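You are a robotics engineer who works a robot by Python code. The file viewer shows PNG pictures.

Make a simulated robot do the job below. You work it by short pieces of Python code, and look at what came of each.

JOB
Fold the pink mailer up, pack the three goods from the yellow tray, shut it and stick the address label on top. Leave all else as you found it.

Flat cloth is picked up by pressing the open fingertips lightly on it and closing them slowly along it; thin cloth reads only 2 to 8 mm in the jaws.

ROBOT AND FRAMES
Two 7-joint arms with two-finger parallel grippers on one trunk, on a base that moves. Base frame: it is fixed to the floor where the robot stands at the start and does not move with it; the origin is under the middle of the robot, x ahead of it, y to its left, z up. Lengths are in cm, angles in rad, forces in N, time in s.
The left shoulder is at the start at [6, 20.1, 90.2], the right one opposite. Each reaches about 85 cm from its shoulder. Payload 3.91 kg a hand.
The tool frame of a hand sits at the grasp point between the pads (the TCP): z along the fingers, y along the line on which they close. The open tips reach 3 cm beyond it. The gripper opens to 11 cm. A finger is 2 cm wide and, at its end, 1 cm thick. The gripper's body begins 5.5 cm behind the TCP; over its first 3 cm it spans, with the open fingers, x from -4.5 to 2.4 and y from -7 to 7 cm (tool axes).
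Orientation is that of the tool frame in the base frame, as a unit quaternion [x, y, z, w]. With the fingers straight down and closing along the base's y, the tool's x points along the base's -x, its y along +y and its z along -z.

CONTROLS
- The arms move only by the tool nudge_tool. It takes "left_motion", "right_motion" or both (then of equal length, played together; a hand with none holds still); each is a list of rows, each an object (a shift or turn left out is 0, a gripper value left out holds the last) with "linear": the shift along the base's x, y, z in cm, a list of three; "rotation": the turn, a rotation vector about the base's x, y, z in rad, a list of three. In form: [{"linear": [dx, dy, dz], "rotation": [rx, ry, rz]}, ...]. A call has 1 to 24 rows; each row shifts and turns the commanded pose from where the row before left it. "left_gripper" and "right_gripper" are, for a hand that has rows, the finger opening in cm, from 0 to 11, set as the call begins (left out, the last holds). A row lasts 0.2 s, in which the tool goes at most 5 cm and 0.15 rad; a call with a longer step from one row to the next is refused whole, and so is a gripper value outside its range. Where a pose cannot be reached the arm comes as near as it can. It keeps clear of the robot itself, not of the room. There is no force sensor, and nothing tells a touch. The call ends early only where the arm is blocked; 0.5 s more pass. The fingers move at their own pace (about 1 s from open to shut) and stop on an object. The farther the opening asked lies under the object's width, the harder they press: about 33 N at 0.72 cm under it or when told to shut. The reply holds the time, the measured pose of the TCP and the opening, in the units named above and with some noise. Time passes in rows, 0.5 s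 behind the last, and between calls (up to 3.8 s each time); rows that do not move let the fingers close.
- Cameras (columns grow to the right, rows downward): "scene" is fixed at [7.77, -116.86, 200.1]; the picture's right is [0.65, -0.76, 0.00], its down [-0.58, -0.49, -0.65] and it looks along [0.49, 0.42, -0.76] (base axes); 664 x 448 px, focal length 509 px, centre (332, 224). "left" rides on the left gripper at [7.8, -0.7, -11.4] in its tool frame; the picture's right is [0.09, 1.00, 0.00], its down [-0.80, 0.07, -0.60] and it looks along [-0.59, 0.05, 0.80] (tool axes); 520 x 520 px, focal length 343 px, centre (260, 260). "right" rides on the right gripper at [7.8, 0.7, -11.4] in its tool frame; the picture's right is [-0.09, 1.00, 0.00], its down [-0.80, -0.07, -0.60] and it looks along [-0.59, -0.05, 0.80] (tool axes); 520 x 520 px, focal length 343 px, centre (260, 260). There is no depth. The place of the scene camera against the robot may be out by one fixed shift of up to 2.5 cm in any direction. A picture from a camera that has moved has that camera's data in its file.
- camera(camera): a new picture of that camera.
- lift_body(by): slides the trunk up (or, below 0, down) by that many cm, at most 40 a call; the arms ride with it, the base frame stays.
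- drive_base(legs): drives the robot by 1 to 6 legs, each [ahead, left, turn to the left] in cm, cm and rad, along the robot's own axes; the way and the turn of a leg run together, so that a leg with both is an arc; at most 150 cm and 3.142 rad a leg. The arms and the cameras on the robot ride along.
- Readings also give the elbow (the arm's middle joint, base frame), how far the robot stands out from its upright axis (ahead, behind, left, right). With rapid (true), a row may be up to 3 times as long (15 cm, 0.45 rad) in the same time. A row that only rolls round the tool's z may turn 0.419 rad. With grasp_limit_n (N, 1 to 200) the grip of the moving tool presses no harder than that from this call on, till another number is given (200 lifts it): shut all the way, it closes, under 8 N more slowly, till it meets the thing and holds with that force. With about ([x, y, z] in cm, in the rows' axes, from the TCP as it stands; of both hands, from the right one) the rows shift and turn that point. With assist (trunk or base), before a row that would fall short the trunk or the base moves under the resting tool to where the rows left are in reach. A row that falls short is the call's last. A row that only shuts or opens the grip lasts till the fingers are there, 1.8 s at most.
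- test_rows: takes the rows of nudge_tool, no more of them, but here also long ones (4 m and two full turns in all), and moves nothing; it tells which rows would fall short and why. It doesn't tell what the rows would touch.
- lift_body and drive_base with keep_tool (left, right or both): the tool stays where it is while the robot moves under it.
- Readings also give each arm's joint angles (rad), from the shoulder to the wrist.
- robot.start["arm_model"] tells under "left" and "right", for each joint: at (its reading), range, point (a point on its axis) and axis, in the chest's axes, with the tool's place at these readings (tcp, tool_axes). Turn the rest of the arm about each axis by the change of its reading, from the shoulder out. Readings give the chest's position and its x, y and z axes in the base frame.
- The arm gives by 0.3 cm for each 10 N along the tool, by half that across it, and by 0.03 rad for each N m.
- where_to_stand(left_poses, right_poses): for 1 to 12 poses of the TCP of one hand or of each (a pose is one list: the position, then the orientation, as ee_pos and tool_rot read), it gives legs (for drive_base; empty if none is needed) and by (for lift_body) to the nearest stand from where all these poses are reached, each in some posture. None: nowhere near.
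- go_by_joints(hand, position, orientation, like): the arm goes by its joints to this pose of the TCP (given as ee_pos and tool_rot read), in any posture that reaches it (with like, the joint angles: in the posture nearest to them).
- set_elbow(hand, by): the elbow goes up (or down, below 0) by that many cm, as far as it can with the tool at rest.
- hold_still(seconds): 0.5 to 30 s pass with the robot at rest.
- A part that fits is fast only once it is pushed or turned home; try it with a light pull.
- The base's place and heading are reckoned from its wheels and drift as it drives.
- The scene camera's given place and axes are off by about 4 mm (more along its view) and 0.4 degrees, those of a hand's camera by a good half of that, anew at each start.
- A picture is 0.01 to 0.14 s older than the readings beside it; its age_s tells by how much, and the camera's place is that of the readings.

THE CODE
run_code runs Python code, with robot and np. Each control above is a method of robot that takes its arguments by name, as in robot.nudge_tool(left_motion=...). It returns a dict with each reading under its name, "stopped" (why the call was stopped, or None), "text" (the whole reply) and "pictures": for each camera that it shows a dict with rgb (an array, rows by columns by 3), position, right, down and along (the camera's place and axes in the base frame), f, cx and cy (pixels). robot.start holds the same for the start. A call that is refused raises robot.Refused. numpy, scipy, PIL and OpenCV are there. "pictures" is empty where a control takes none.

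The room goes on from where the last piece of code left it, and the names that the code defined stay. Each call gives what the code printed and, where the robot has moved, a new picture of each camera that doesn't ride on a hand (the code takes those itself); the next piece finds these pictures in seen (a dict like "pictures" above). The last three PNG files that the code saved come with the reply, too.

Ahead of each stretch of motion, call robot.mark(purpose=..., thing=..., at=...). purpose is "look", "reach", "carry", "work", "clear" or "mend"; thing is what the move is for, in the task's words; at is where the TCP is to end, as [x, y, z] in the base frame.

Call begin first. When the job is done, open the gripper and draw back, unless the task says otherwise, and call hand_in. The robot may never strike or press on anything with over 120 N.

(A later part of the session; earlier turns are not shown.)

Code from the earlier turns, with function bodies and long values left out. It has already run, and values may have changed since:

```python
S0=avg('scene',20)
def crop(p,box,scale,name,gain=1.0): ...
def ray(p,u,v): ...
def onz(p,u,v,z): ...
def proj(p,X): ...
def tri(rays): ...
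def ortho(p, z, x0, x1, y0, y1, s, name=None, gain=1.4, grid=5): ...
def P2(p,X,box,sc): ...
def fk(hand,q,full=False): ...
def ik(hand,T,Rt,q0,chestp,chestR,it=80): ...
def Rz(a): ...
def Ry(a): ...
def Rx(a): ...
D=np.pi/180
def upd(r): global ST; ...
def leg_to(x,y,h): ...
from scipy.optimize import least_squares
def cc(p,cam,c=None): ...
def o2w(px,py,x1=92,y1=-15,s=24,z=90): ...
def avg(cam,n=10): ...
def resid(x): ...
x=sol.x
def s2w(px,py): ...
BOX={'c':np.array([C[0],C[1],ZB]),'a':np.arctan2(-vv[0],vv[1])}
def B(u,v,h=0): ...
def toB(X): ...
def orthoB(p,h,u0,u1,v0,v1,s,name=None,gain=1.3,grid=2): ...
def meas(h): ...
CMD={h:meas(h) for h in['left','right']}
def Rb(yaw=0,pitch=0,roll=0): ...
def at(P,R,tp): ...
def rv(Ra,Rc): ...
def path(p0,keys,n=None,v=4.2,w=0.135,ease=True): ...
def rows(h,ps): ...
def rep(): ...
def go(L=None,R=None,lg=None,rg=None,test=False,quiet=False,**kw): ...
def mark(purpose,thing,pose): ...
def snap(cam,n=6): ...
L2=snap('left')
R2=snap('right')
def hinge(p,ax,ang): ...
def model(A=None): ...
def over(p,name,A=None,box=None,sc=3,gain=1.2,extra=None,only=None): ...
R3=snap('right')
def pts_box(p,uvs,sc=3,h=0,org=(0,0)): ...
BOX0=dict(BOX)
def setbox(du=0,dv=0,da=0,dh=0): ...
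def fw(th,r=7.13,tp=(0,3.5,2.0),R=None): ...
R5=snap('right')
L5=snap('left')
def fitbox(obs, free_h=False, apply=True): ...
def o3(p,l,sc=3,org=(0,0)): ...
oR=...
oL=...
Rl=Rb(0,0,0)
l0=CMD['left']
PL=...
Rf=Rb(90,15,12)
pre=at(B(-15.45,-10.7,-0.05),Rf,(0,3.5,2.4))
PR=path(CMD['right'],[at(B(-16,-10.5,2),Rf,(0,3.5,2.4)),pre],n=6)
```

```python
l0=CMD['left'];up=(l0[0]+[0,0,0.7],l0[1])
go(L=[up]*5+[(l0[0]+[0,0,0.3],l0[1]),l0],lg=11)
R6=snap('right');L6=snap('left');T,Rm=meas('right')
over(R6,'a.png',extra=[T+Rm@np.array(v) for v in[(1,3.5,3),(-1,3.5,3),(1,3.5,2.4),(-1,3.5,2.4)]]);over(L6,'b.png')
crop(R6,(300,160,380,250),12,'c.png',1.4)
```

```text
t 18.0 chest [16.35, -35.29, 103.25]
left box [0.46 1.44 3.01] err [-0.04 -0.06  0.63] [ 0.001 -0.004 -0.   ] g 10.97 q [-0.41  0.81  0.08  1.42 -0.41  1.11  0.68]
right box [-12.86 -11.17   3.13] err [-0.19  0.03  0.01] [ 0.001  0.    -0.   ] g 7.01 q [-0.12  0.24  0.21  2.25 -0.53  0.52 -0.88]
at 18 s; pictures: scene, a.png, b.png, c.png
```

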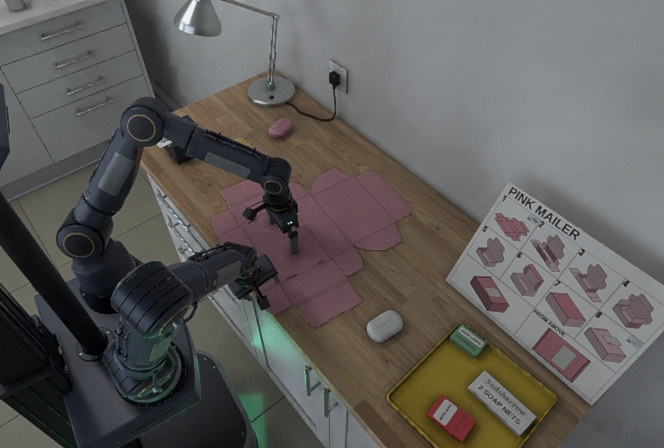

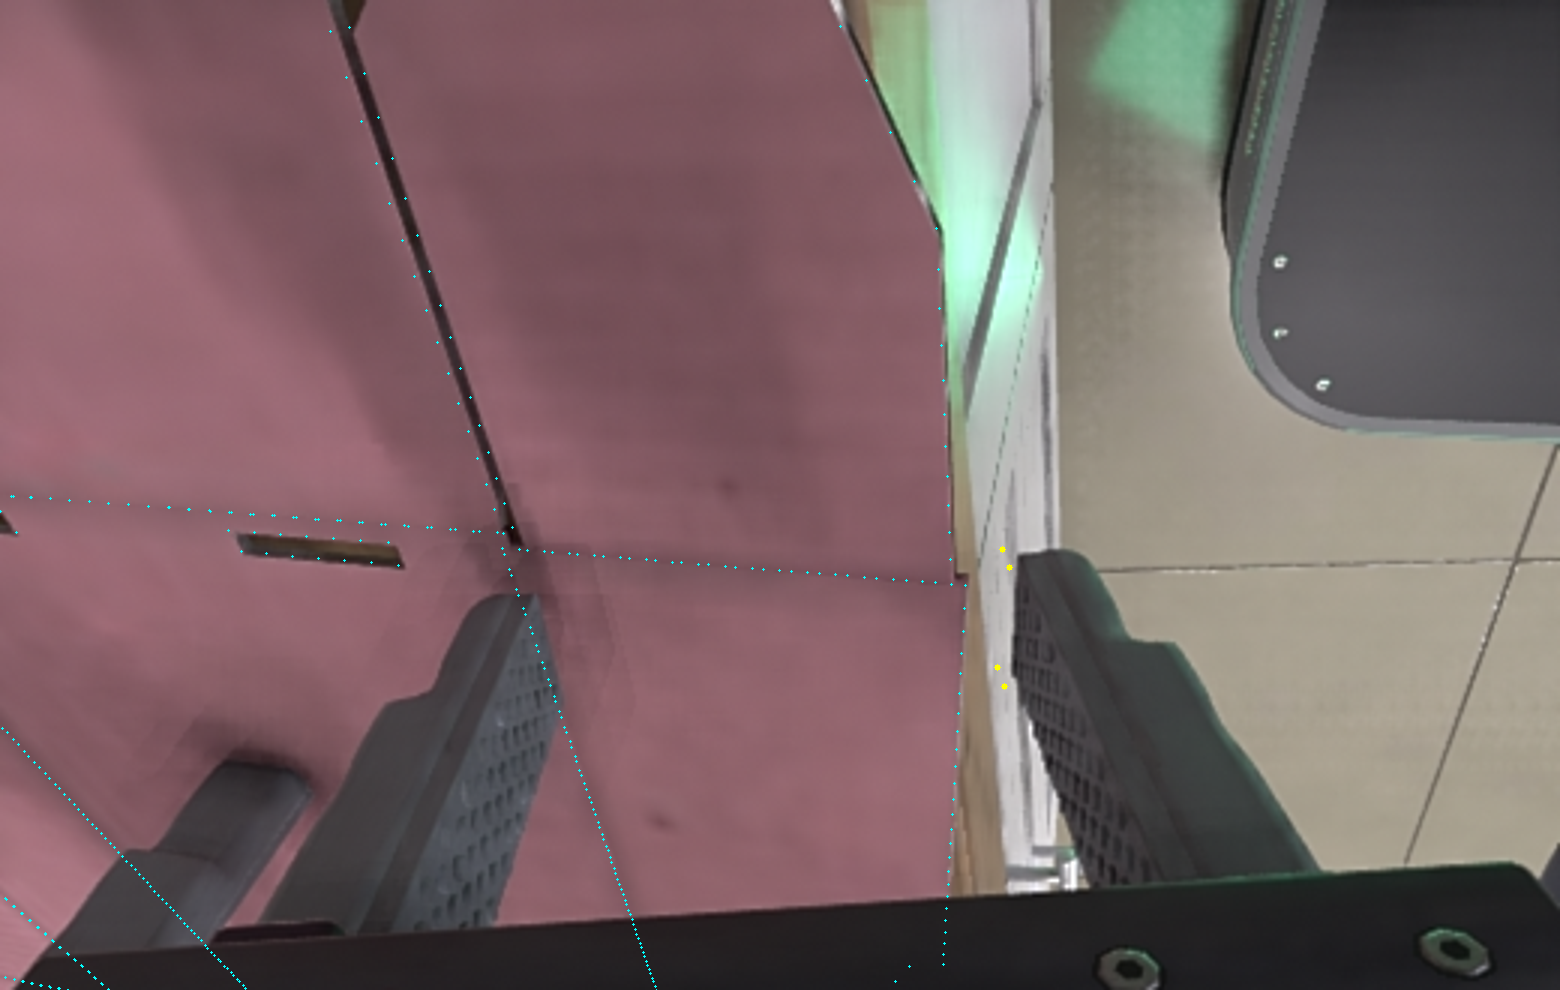

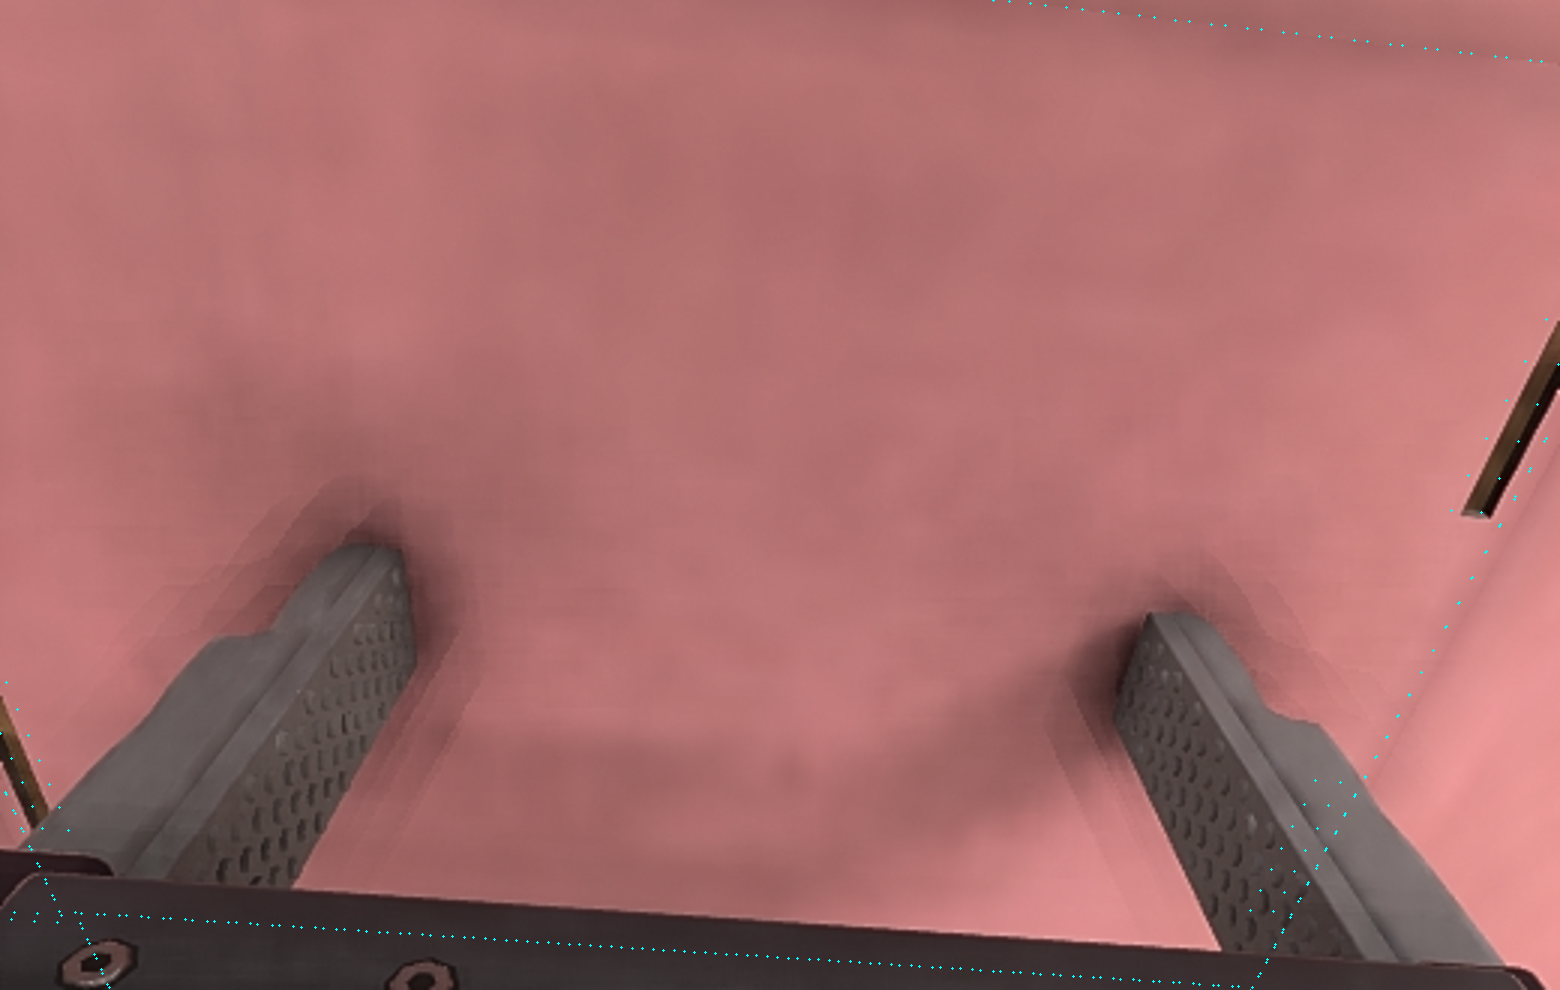

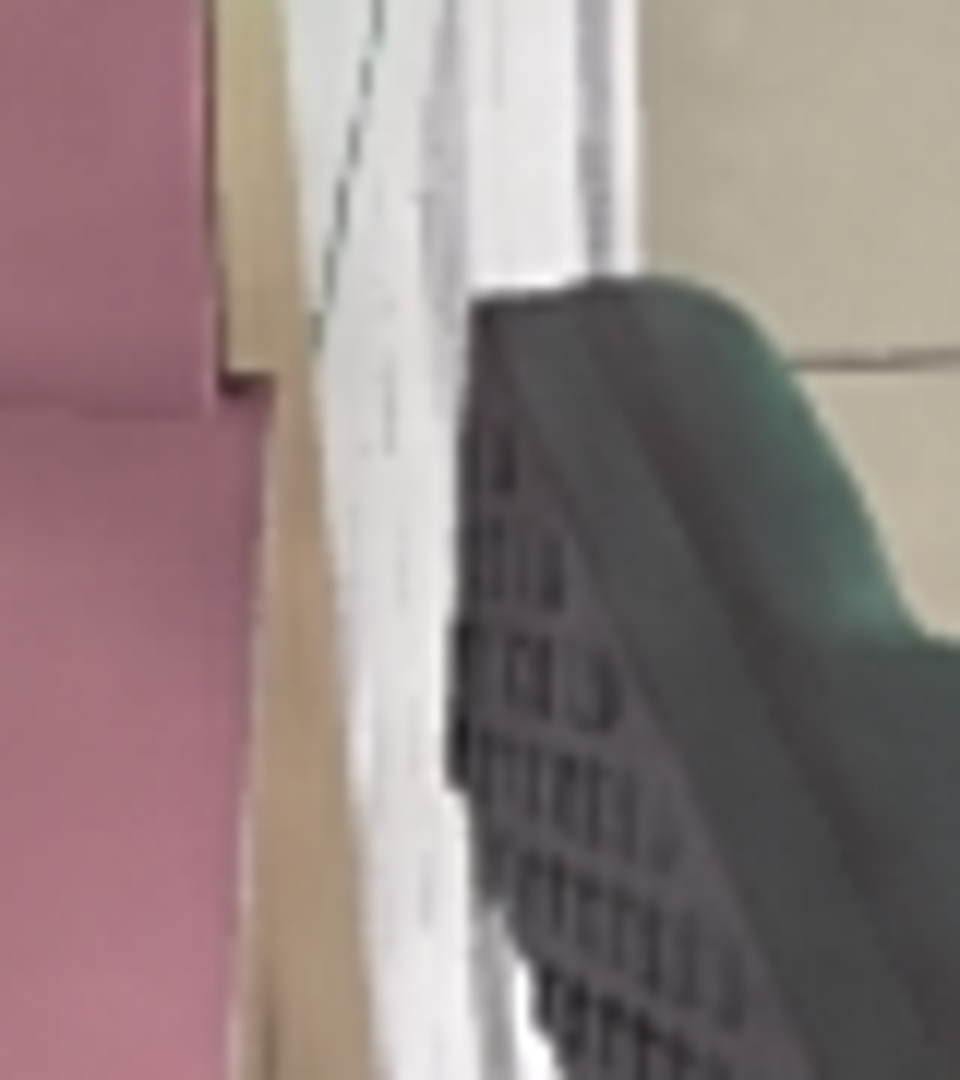

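```python
def SL(x,su,sv,iu,iv): return np.array([su*x[iu],sv*x[2+iv],0])
# slot corner obs: (picture, cam, pose index, pixel, su, sv, iu(0 inner,1 outer), iv(0 inner,1 outer))
SOB=[]
def addS(P,cam,k,l):
    for uv,s in l: SOB.append((P,cam,k,np.array(uv)/3,s))
addS(L2,'left',0,[((1170,117),(-1,1,1,0)),((1200,120),(-1,1,1,1)),((1108,352),(-1,1,0,0)),((1136,354),(-1,1,0,1))])
addS(R2,'right',0,[((150,220),(-1,-1,0,1)),((165,245),(-1,-1,0,0)),((277,226),(-1,-1,1,1)),((287,252),(-1,-1,1,0))])
addS(R5,'right',1,[((66,376),(1,-1,1,1)),((80,397),(1,-1,1,0)),((194,379),(1,-1,0,1)),((204,401),(1,-1,0,0)),((413,384),(-1,-1,0,1)),((421,407),(-1,-1,0,0)),((570,388),(-1,-1,1,1)),((574,411),(-1,-1,1,0))])
addS(L5,'left',1,[((1180,297),(-1,1,1,0)),((1215,300),(-1,1,1,1)),((1117,534),(-1,1,0,0)),((1148,536),(-1,1,0,1))])
addS(R6,'right',2,[((235,533),(-1,-1,0,1)),((248,555),(-1,-1,0,0)),((397,547),(-1,-1,1,1)),((404,569),(-1,-1,1,0))])
addS(L6,'left',2,[((1460,515),(-1,1,0,0)),((1490,518),(-1,1,0,1))])
SS=[((531,655),(-1,1,1)),((552,582),(-1,1,0)),((593,467),(1,1,0)),((614,395),(1,1,1)),((1046,832),(-1,-1,1)),((1068,762),(-1,-1,0)),((1111,646),(1,-1,0)),((1132,577),(1,-1,1))]
def resid2(x):
    r=list(resid(x[:22]))
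    c={'scene':x[0:6],'left':x[6:12],'right':x[12:18]};z=x[18];g=x[22:26];poses=x[26:].reshape(-1,3)
    r[-3-12+2]*=0.5;r[-3-6+2]*=0.5
    r.append((z-91.33)/0.04)
    for P,cam,k,uv,s in SOB:
        X=np.r_[poses[k,:2],z]+Rz(poses[k,2])@SL(g,*s);p=cc(P,cam,c[cam])
        r+=list((proj(p,X)-uv)/1.2)
    for q,s in SS:
        X=np.r_[poses[0,:2],z]+Rz(poses[0,2])@((SL(g,*s,0)+SL(g,*s,1))/2)
        r+=list((proj(cc(S0,'scene',c['scene']),X)-proj(S0,o2w(*q)))/0.4)
    r+=list((poses[2]-poses[1])/[.1,.1,.005])
    return np.array(r)
x0=np.r_[x,2.43,5.57,10.93,11.38,BOX0['c'][:2],BOX0['a'],BOX['c'][:2],BOX['a'],BOX['c'][:2],BOX['a']]
sol=least_squares(resid2,x0,loss='soft_l1');x2=sol.x
print(x2.round(3));print(sol.fun.round(1))
```

```text
[-6.3900e-01 -1.9500e-01  9.1400e-01 -4.0000e-03 -7.0000e-03 -2.0000e-03
  8.3000e-02  4.5000e-02  2.7500e-01 -1.0000e-03 -2.0000e-03 -3.0000e-03
  1.7000e-02 -1.2900e-01  3.8800e-01 -1.0000e-03 -0.0000e+00 -0.0000e+00
  9.1337e+01  5.6110e+00  3.0590e+00  9.3900e-01  2.4420e+00  5.5670e+00
  1.0908e+01  1.1355e+01  6.4460e+01 -4.9621e+01 -3.2400e-01  6.3994e+01
 -4.9614e+01 -2.9600e-01  6.3972e+01 -4.9572e+01 -3.0100e-01]
[-0.3  1.9  0.4  1.4  0.1 -0.2  0.3 -0.6  0.5  0.7 -1.6 -0.3  0.9  0.3
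 -0.5 -0.9  0.1 -0.4  0.7  0.6 -0.  -0.4 -0.5  0.   0.1 -0.2 -0.2  0.2
  0.4 -0.4  0.4  0.4 -0.9  0.3  0.3  0.3  0.8  0.2 -0.6 -0.9 -0.1 -0.1
 -0.5  0.5 -0.  -0.   0.1  1.5 -0.3 -0.   0.2  0.4  0.4 -0.1 -0.1 -0.9
  0.5  0.   0.   0.2  0.1  0.1 -0.2 -0.4 -0.3  0.6 -0.1  0.2 -0.4 -0.1
  0.6 -0.6 -1.1 -0.3  0.6  0.3  0.5 -0.3 -0.8 -1.1  0.1 -0.9  0.8 -0.3
 -0.1 -0.   0.4  0.4 -0.8  0.2 -0.9  0.1 -0.7  0.1 -0.6 -0.5 -0.7 -0.3
  0.4  1.8 -0.4  1.3  0.2  1.8  0.3  1.3 -0.  -0.7 -0.2 -0.8 -0.1 -0.7
  0.4 -0.9  0.  -0.6  0.2 -0.7 -0.6 -0.7  0.1 -0.6  1.5  0.5  1.4  0.3
  1.3 -0.2  1.2 -0.3 -0.5  0.3 -0.7  0.2 -0.2  0.4  0.5  0.4 -0.4 -0.3
 -0.3 -0.4 -0.3 -0.1  0.4  0.6 -0.6  0.5  0.4  1.  -0.1  0.1  1.3 -0.
 -0.7 -0.3  1.3 -0.4 -0.2  0.4 -1. ]
at 18 s; pictures: none, as the robot has not moved
```

```python
CAL={'scene':x2[0:6],'left':x2[6:12],'right':x2[12:18]}
BOX['c']=np.r_[x2[32:34],91.33];BOX['a']=x2[34]
cur=toB(CMD['right'][0]+CMD['right'][1]@np.array([0,3.5,2.4]));print(cur)
U0=cur[0]+0.7;H0=cur[2];V0=cur[1]
def fw(th,d=0.35,pitch=15,L=7.35): return at(B(U0+7.35-(L-d)*np.cos(th*D),V0,H0+(L-d)*np.sin(th*D)),Rb(90,pitch,12),(0,3.5,2.4))
mark('work','front wall of the mailer',fw(100,1,30))
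go(R=[fw(0,-.1),fw(0,.2),fw(1,.35),fw(4,.4,17),fw(8,.42,21),fw(11,.42,25)])
R7=snap('right');L7=snap('left')
over(R7,'a.png',{'front':11});over(L7,'b.png',{'front':11})
```

```text
[-15.28593767 -10.77473519  -0.06016672]
t 19.6 chest [16.31, -35.3, 103.22]
left box [0.53 1.41 2.93] err [-0.06 -0.1   0.56] [ 0.001 -0.006  0.004] g 10.97 q [-0.41  0.81  0.07  1.42 -0.41  1.11  0.68]
right box [-12.11 -11.29   4.74] err [-0.25 -0.02 -0.13] [-0.002  0.005  0.006] g 7.07 q [-0.2   0.16  0.15  2.32 -0.75  0.4  -0.69]
at 20 s; pictures: scene, a.png, b.png
```

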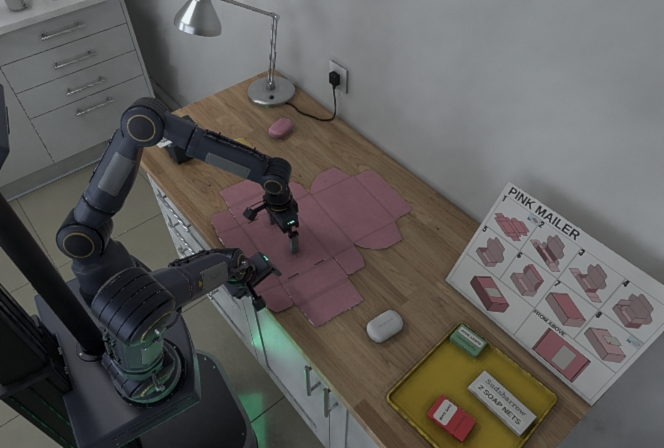

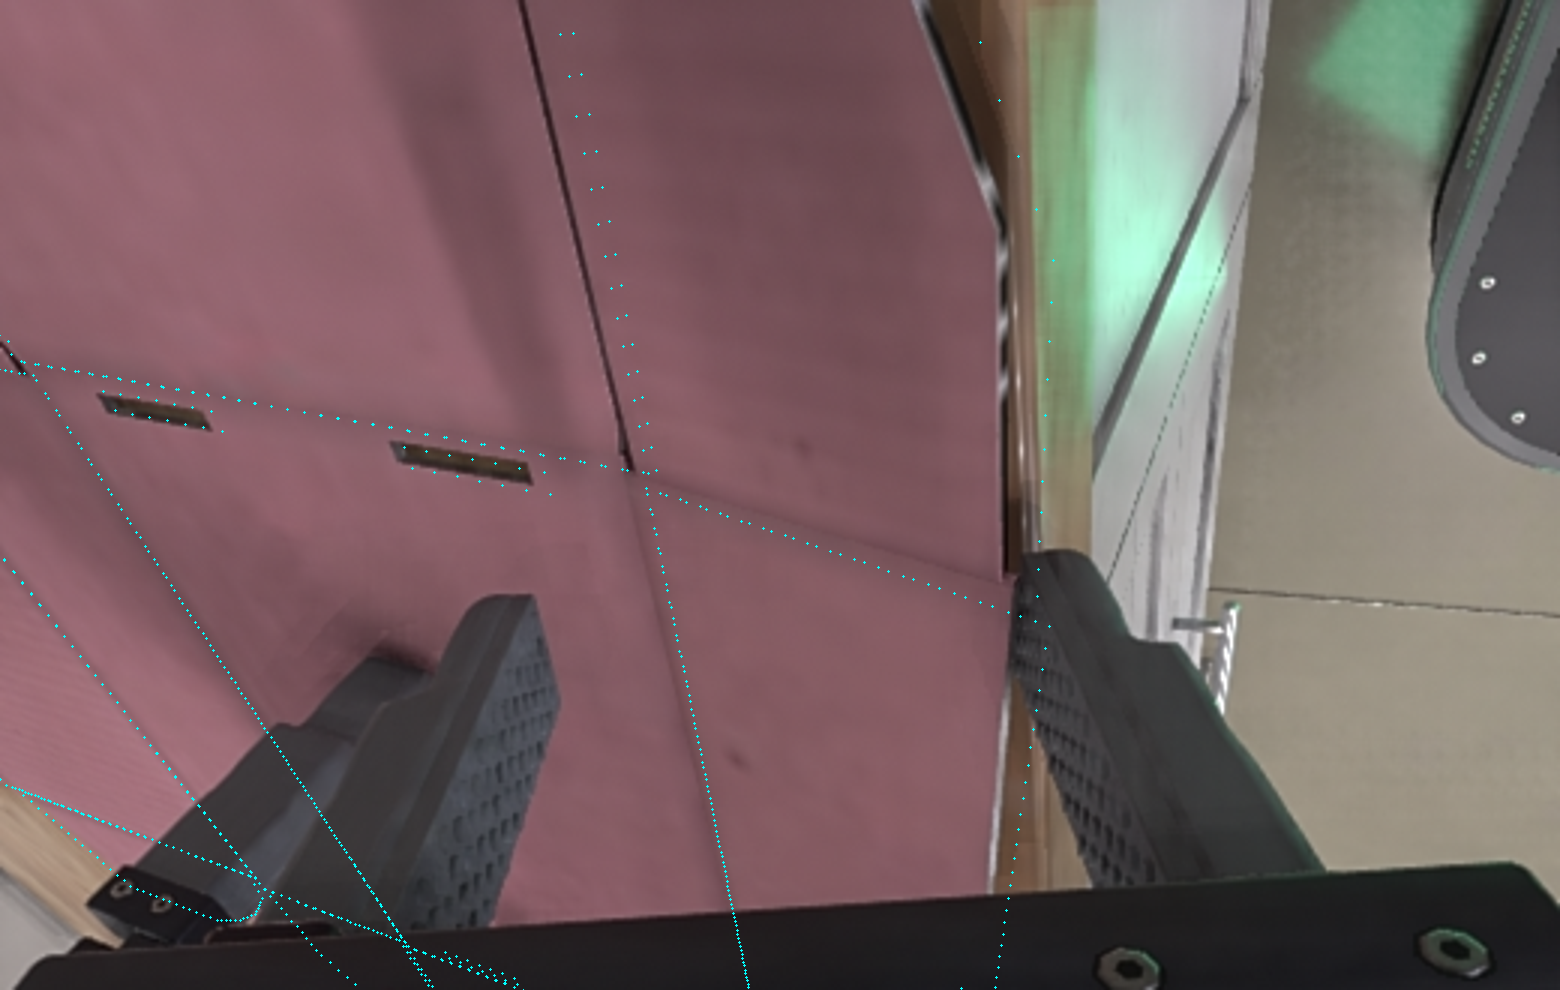

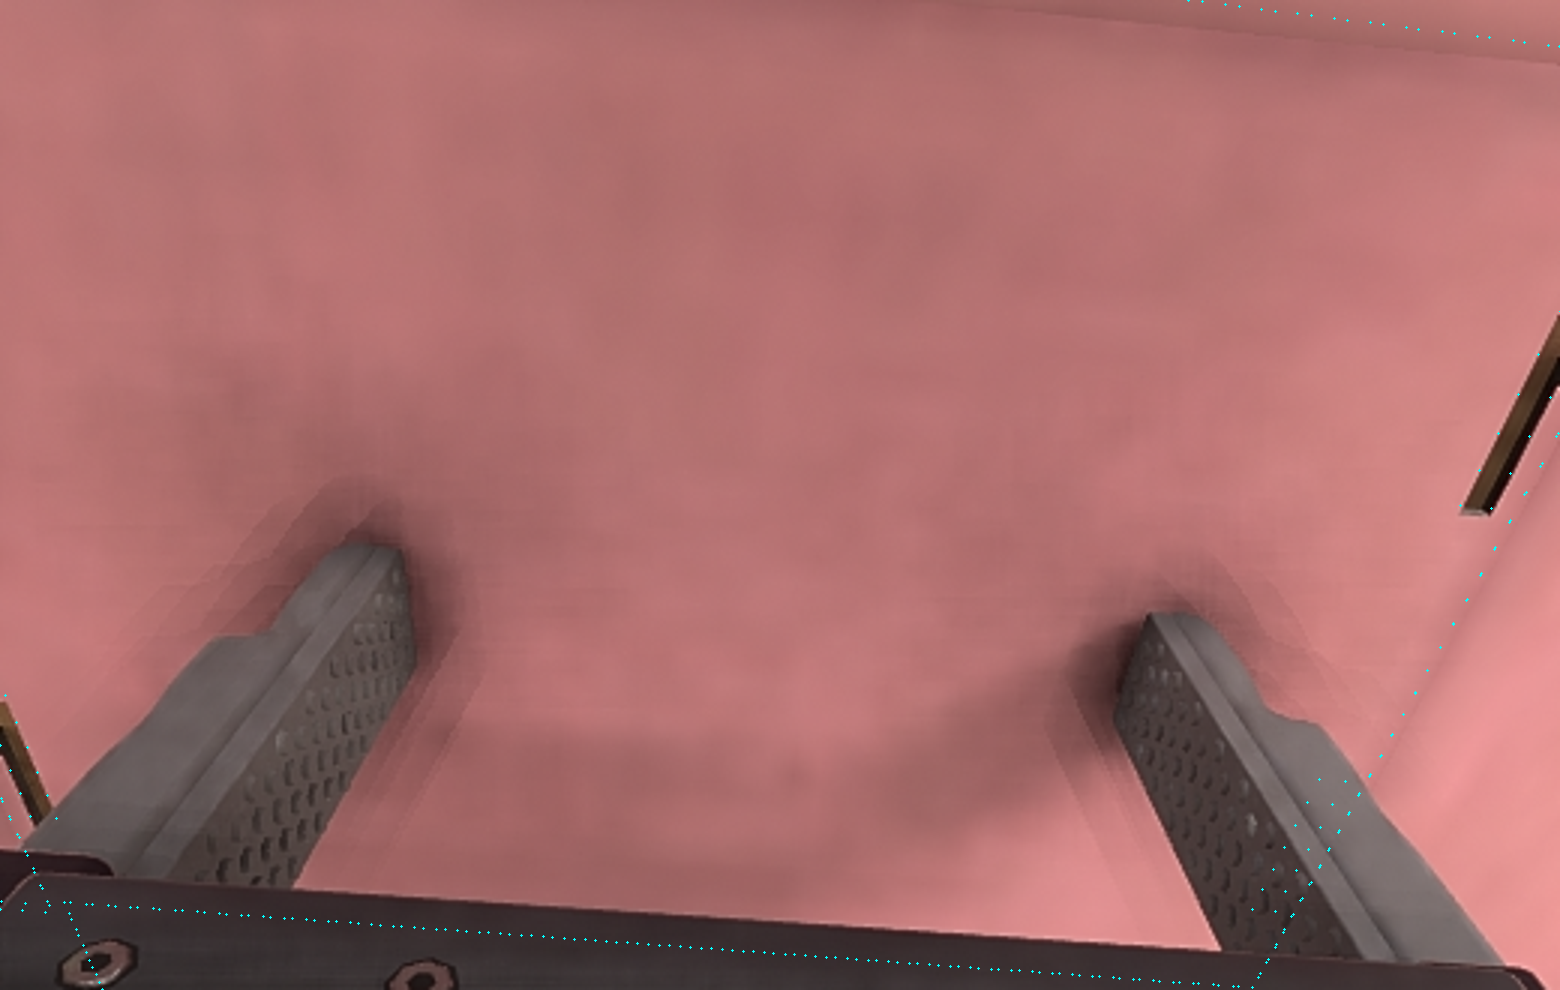

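```python
S_IN,S_OUT,S_U0,S_U1=10.91,11.36,2.44,5.57
def sl(su,sv,iu,iv): return (su*[S_U0,S_U1][iu],sv*[S_IN,S_OUT][iv],0)
oR=o3(R7,[((96,392),sl(1,-1,1,1)),((111,413),sl(1,-1,1,0)),((200,409),sl(1,-1,0,1)),((214,432),sl(1,-1,0,0)),((389,440),sl(-1,-1,0,1)),((399,462),sl(-1,-1,0,0)),((528,462),sl(-1,-1,1,1)),((534,486),sl(-1,-1,1,0))])
oL=o3(L7,[((1460,512),sl(-1,1,0,0)),((1490,516),sl(-1,1,0,1))])
fitbox(oR+oL)
def onv(p,uv,v,sc=3,org=(0,0)):
    o,d=ray(p,org[0]+uv[0]/sc,org[1]+uv[1]/sc);o=toB(o);d=d@Rz(BOX['a']);return o+d*(v-o[1])/d[1]
def onu(p,uv,u,sc=3,org=(0,0)):
    o,d=ray(p,org[0]+uv[0]/sc,org[1]+uv[1]/sc);o=toB(o);d=d@Rz(BOX['a']);return o+d*(u-o[0])/d[0]
X=onv(R7,(1003,582),-11.45);print(X,np.degrees(np.arctan2(X[2],-7.65-X[0])))
T,Rm=meas('right');print('tool coords of edge',(B(*X)-T)@Rm)
print([toB(T+Rm@np.array(v)).round(2) for v in[(1,3.53,3),(-1,3.53,3),(1,4.5,3)]])
crop(R7,(310,170,370,250),14,'c.png',1.4)
S7=snap('scene');over(S7,'a.png',{'front':7},sc=6,gain=1.5)
```

```text
shift [ 0.18  -0.014  0.013  0.   ] res [-0.04  0.01 -0.1  -0.02  0.01  0.04 -0.04 -0.02  0.01  0.06 -0.01  0.05
  0.01  0.09  0.02  0.05 -0.08 -0.05 -0.07 -0.07  0.  ]
[-14.38231887 -11.45         0.89810135] 7.598480081423036
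tool coords of edge [0.88866833 3.37115781 2.54856377]
[array([-14.33, -11.47,   0.41]), array([-14.49,  -9.51,   0.78]), array([-15.21, -11.46,   0.  ])]
at 20 s; pictures: c.png, a.png
```

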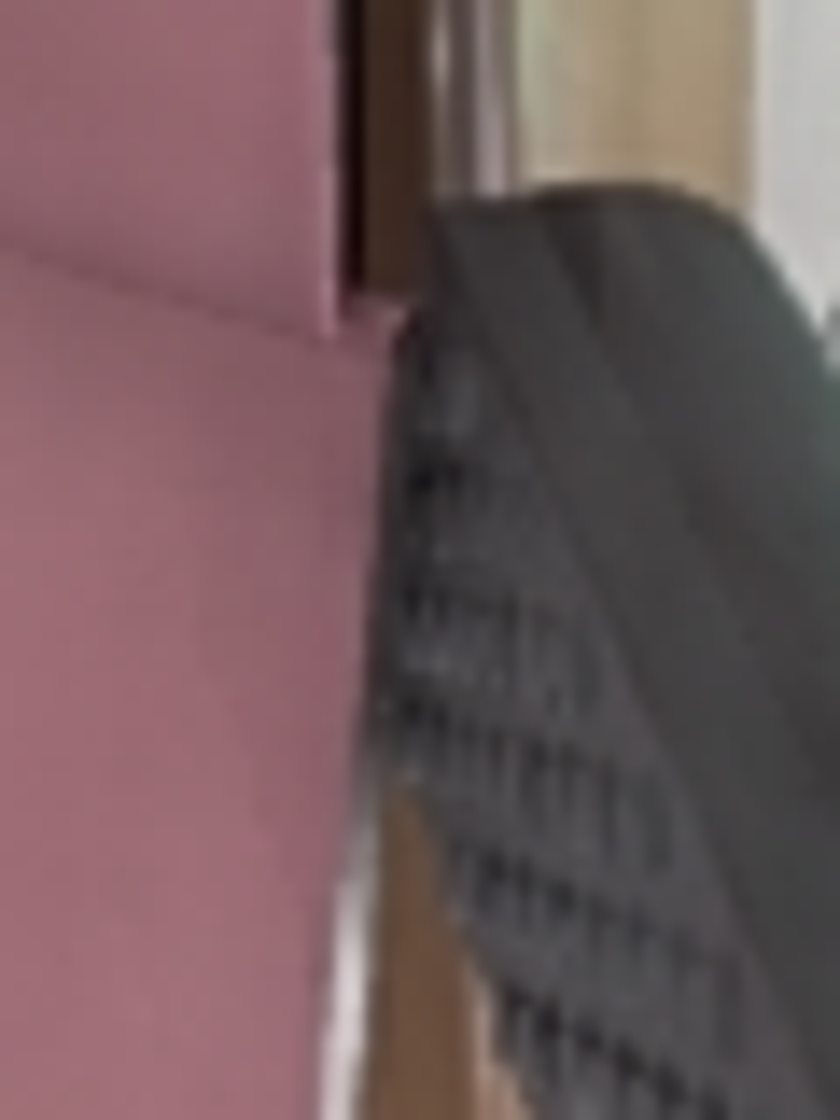

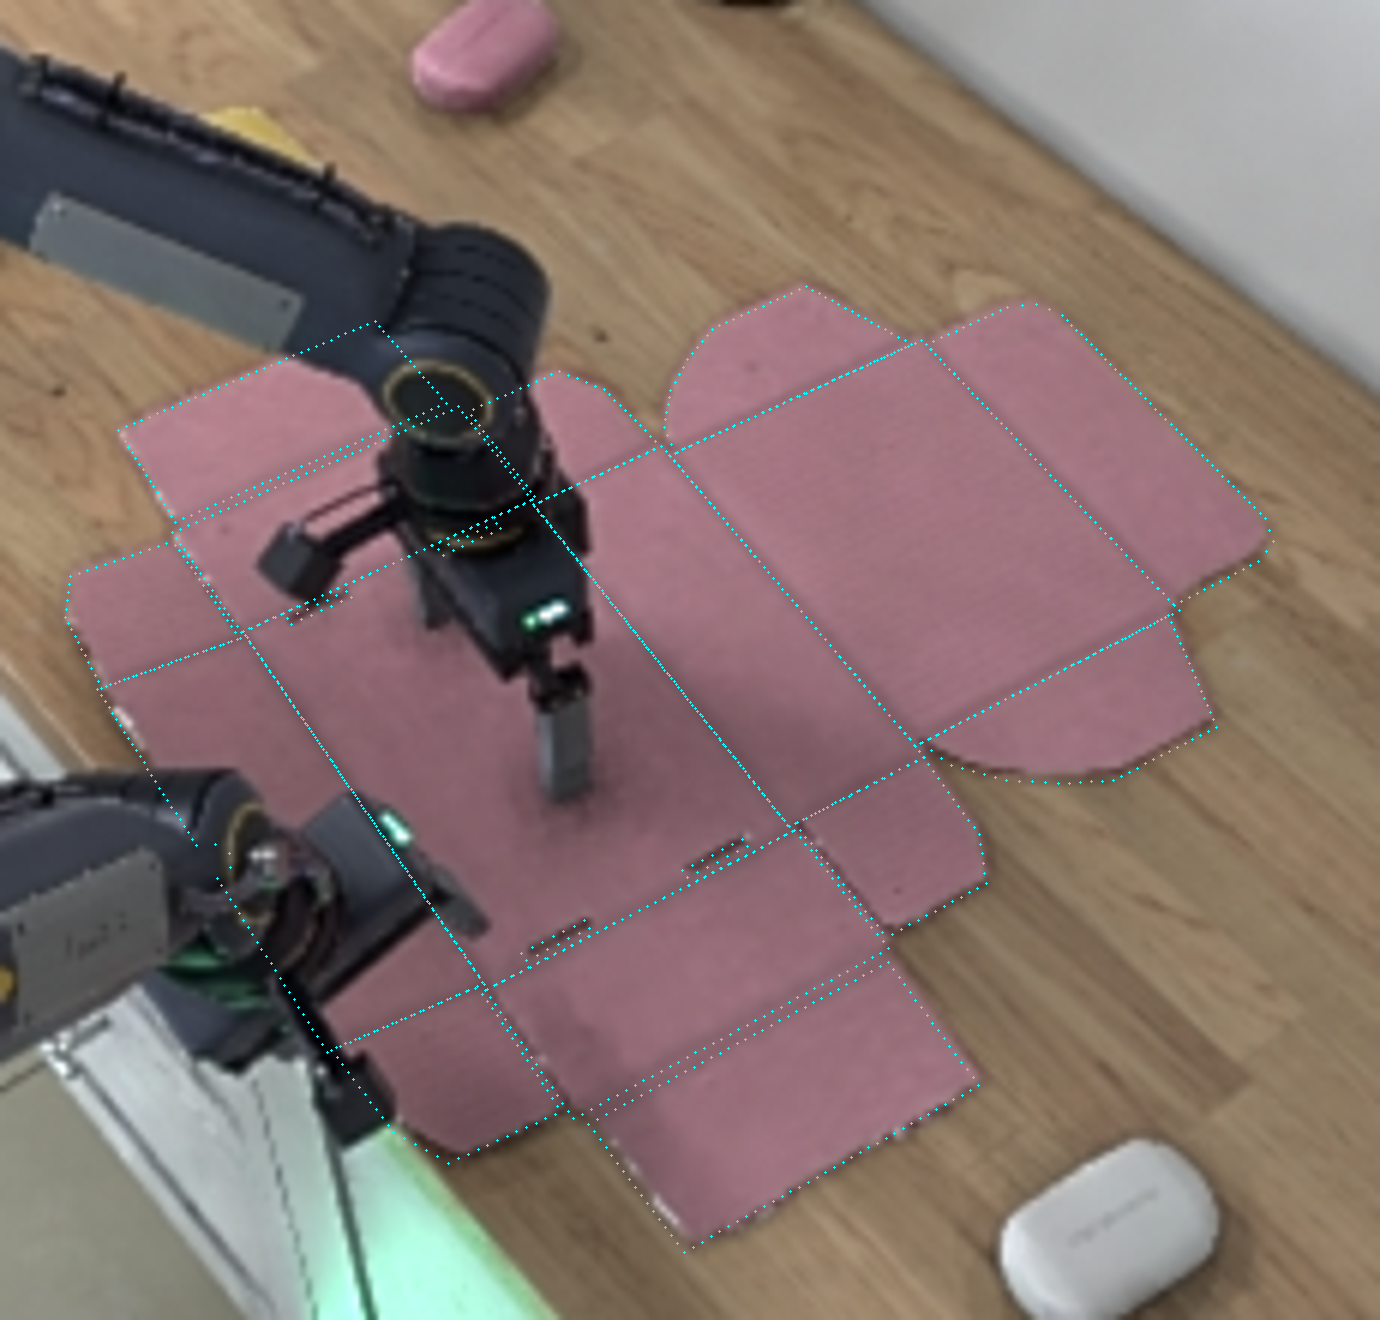

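```python
def fw2(th,s,pitch,d=0.15,v=-10.4):
    R=Rb(90,pitch,12);n=np.array([np.cos(pitch*D),0,np.sin(pitch*D)])
    e=np.array([-np.cos(th*D),0,np.sin(th*D)]);o=np.array([-np.sin(th*D),0,-np.cos(th*D)])
    if th+pitch<=90: P=np.array([-7.65,v,-.1])+7.35*e+0.1*o+d*n;return at(B(*P),R,(0,3.53,3-s))
    P=np.array([-7.65,v,-.1])+(7.35-s)*e+0.1*o;return at(B(*P),R,(0,3.53,3))
c=CMD['right'];print(toB(c[0]),toB(fw2(8.5,0.1,25,0.55)[0]))
```

```text
[-12.18405563 -11.1021885    4.86891022] [-12.43512258 -11.0029439    5.18263818]
at 20 s; pictures: none, as the robot has not moved
```

```python
off=c[0]-fw2(8.5,0.35,25,0.45)[0];print(off@Rz(BOX['a']))
def fo(p,k=1): return (p[0]+k*off,p[1])
PR=[fo(fw2(th,s,pt,0.45)) for th,s,pt in[(11,.4,27),(16,.55,29),(23,.8,30),(31,1.1,30),(40,1.45,30),(50,1.8,30)]]
PR+=[fo(fw2(th,2.0,pt),k) for th,pt,k in[(66,30,1),(78,29,.8),(90,27,.6),(100,25,.5),(105,25,.5)]]
for p in PR: print(toB(p[0]+p[1]@np.array([0,3.53,3])).round(2))
go(R=PR,test=True)
go(R=PR)
R8=snap('right');L8=snap('left');S8=snap('scene')
over(R8,'a.png',{'front':105});over(L8,'b.png',{'front':105});over(S8,'c.png',{'front':105},sc=6,gain=1.5)
```

```text
[ 0.23835197 -0.15122252 -0.04984043]
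[-14.07 -10.47   1.01]
[-13.85 -10.44   1.53]
[-13.44 -10.38   2.18]
[-12.84 -10.32   2.84]
[-12.01 -10.25   3.49]
[-10.94 -10.18   4.12]
[ -9.68 -10.55   4.7 ]
[ -8.67 -10.52   5.07]
[ -7.61 -10.49   5.22]
[ -6.7  -10.48   5.16]
[ -6.24 -10.48   5.07]
every row is in reach
t 22.2 chest [16.35, -35.27, 103.23]
left box [0.52 1.51 2.99] err [ 0.09 -0.02  0.62] [-0.001 -0.004  0.004] g 10.97 q [-0.41  0.81  0.07  1.42 -0.41  1.11  0.68]
right box [ -4.67 -11.12   9.19] err [-0.38 -0.02 -0.03] [-0.     0.01   0.006] g 7.05 q [-0.13  0.25  0.2   2.   -0.52  0.58 -0.99]
at 22 s; pictures: scene, a.png, b.png, c.png
```

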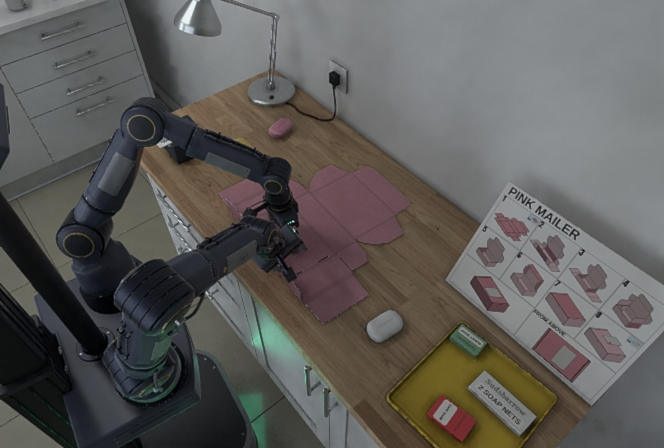

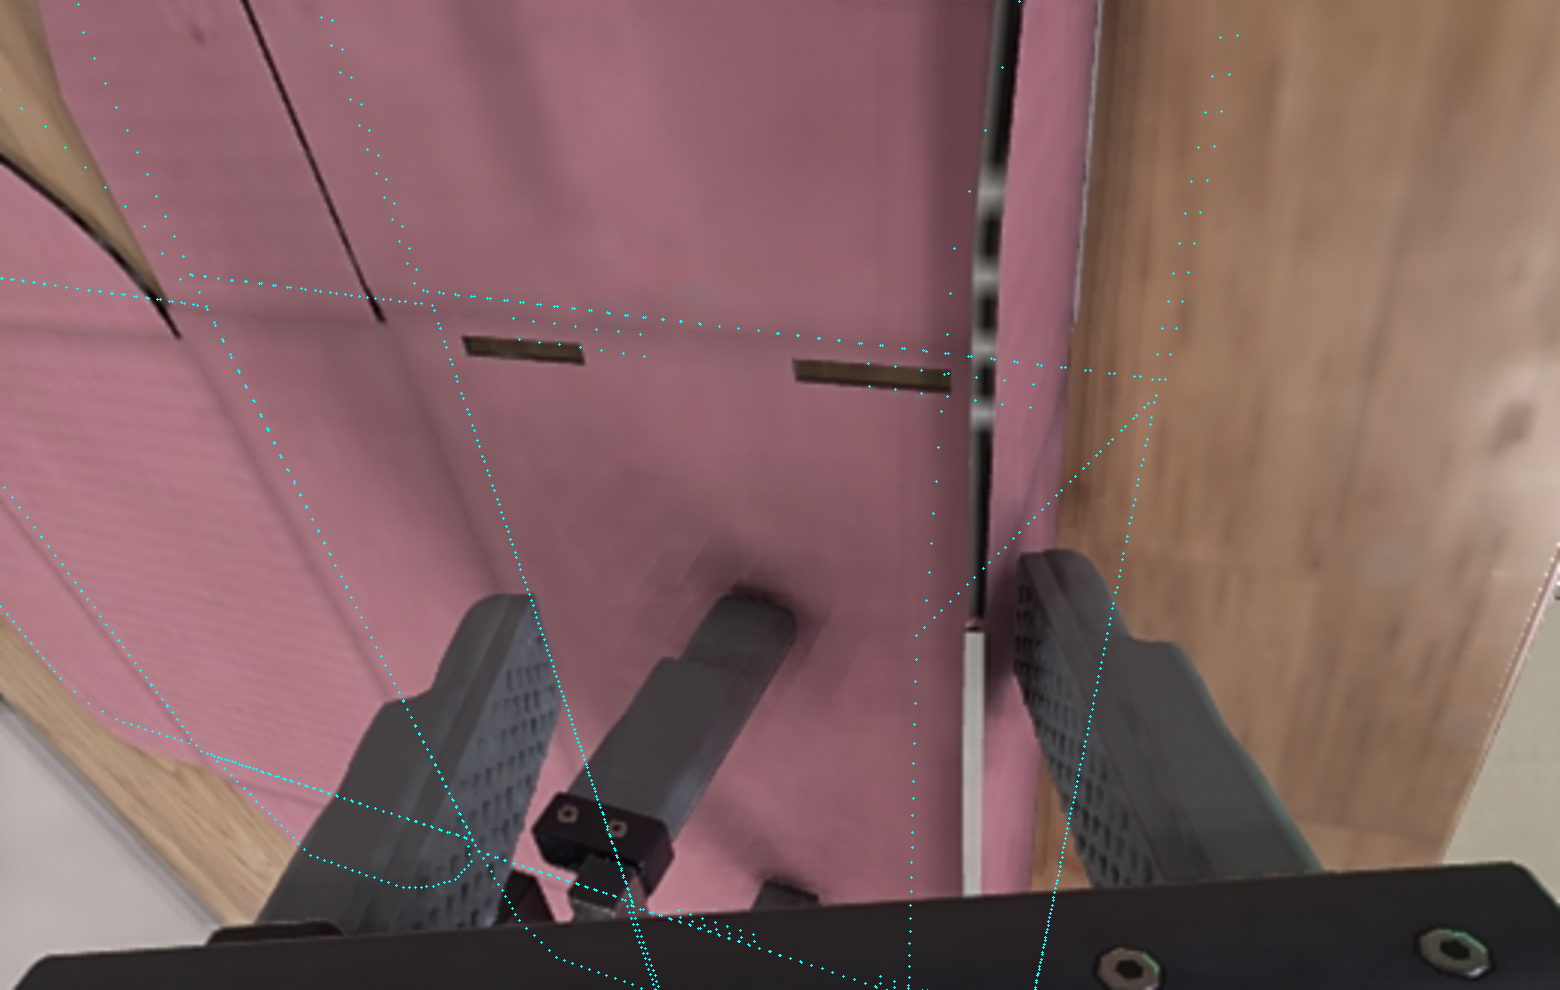

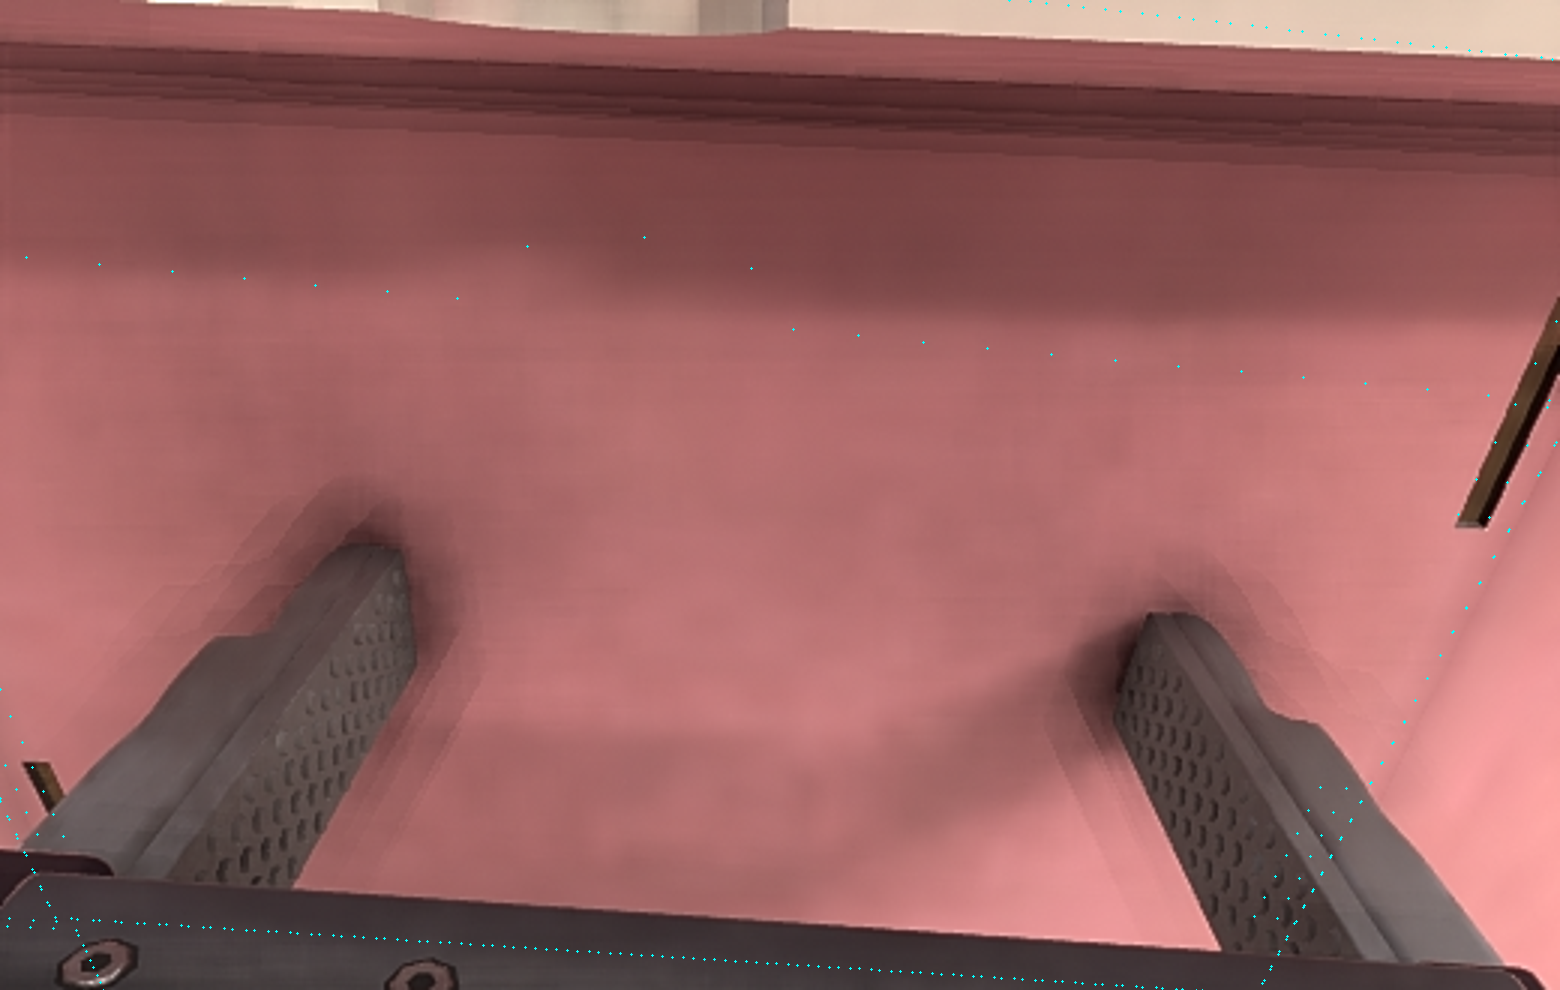

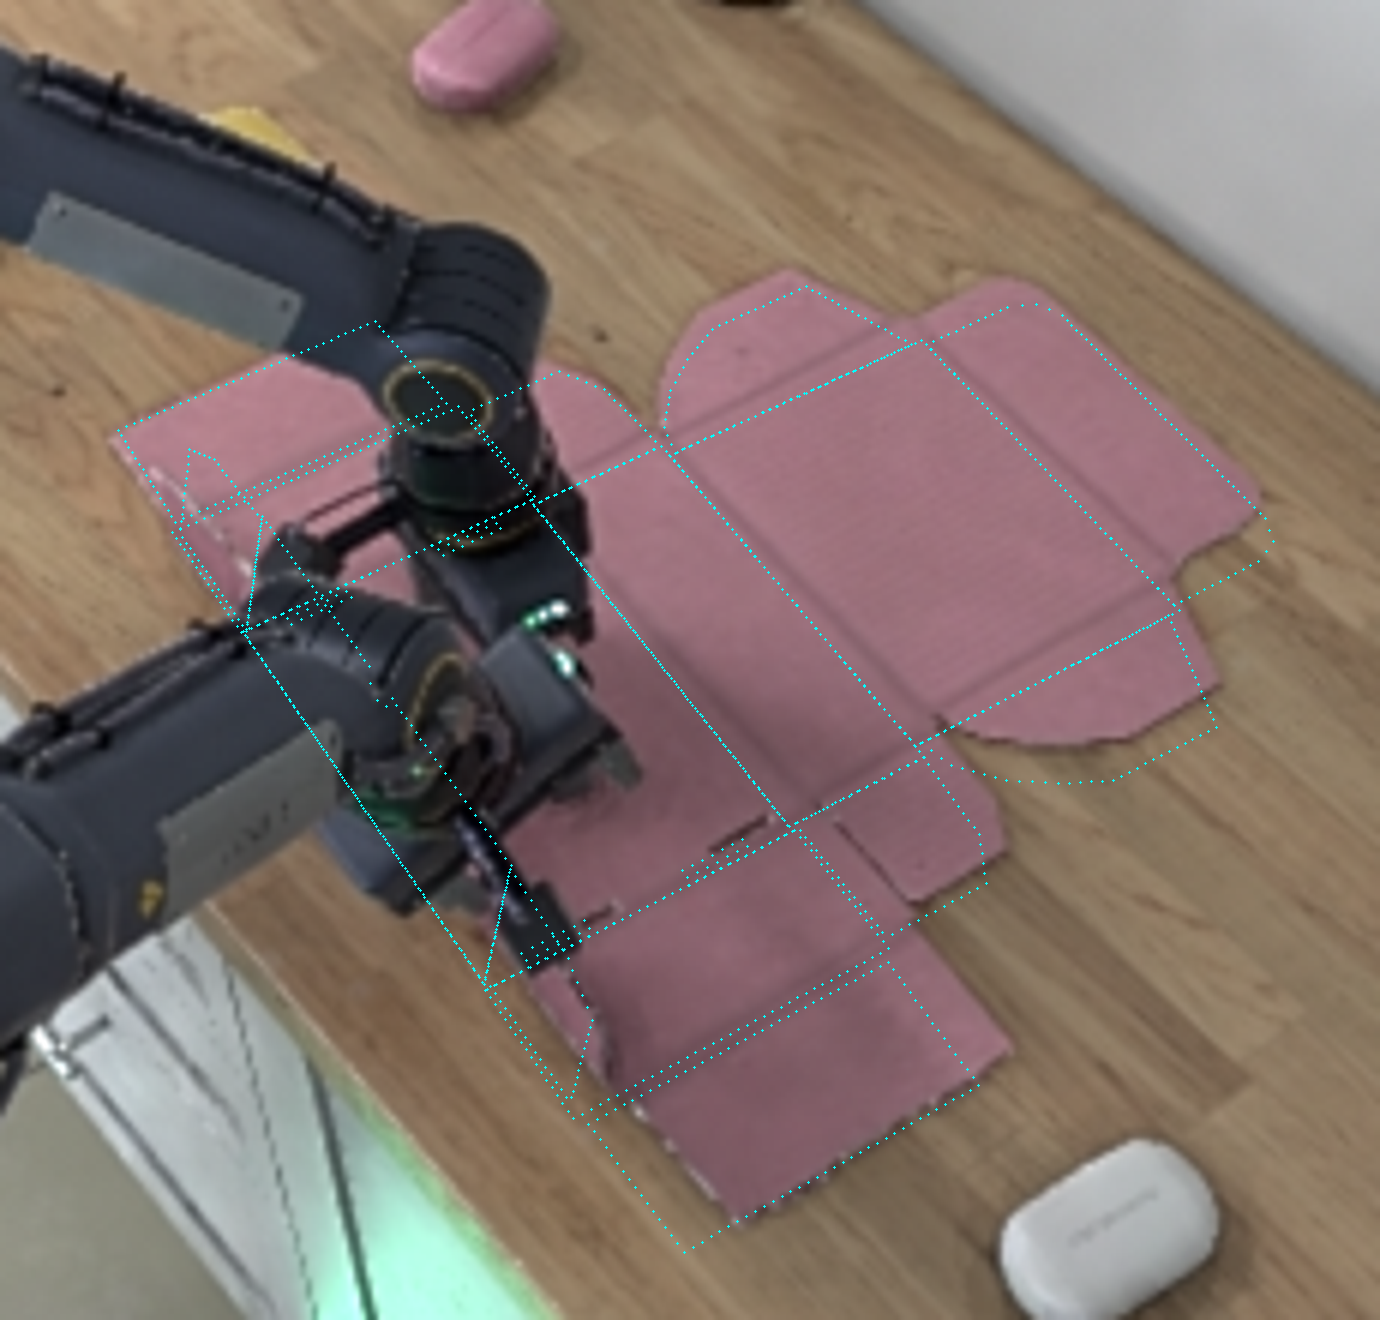

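```python
oR=o3(R8,[((462,336),sl(1,-1,1,1)),((467,355),sl(1,-1,1,0)),((582,344),sl(1,-1,0,1)),((585,365),sl(1,-1,0,0)),((793,358),sl(-1,-1,0,1)),((795,381),sl(-1,-1,0,0)),((949,370),sl(-1,-1,1,1)),((949,394),sl(-1,-1,1,0))])
oL=o3(L8,[((1455,525),sl(-1,1,0,0)),((1486,528),sl(-1,1,0,1)),((22,761),sl(1,-1,0,1)),((48,763),sl(1,-1,0,0))])
fitbox(oR,True,False);fitbox(oL,True,False);fitbox(oR+oL)
X=onv(R8,(966,632),-11.45);print(X,np.degrees(np.arctan2(X[2],-7.65-X[0])))
X=onv(R8,(985,632),-11.45);print(X)
over(R8,'a.png',{'front':90});over(L8,'b.png',{'front':90});rep()
```

```text
shift [ 0.942  0.209  0.055 -0.015] res [-0.01 -0.01  0.03  0.01 -0.04 -0.    0.02 -0.01 -0.01  0.02  0.    0.
  0.    0.    0.01 -0.01 -0.  ]
shift [0.766 0.165 0.058 0.054] res [-0.    0.01  0.   -0.01 -0.01  0.01  0.01 -0.01  0.  ]
shift [0.835 0.174 0.06  0.   ] res [ 0.01  0.    0.06  0.02 -0.01 -0.01  0.05 -0.01  0.02 -0.01  0.03 -0.03
  0.04 -0.05  0.05 -0.06 -0.05  0.03 -0.05 -0.    0.08  0.06  0.09  0.04
  0.  ]
[ -7.97940148 -11.45         7.15392947] 87.36368753763608
[ -8.21796116 -11.45         7.09471977]
left box [-0.23  1.35  2.99] err [ 0.09 -0.02  0.62] [-0.002 -0.004  0.004] g 10.97 q [-0.41  0.81  0.07  1.42 -0.41  1.11  0.68]
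right box [ -6.17 -10.94   9.19] err [-0.38  0.   -0.03] [0.    0.01  0.006] g 7.05 q [-0.13  0.25  0.2   2.   -0.52  0.58 -0.99]
at 22 s; pictures: a.png, b.png
```

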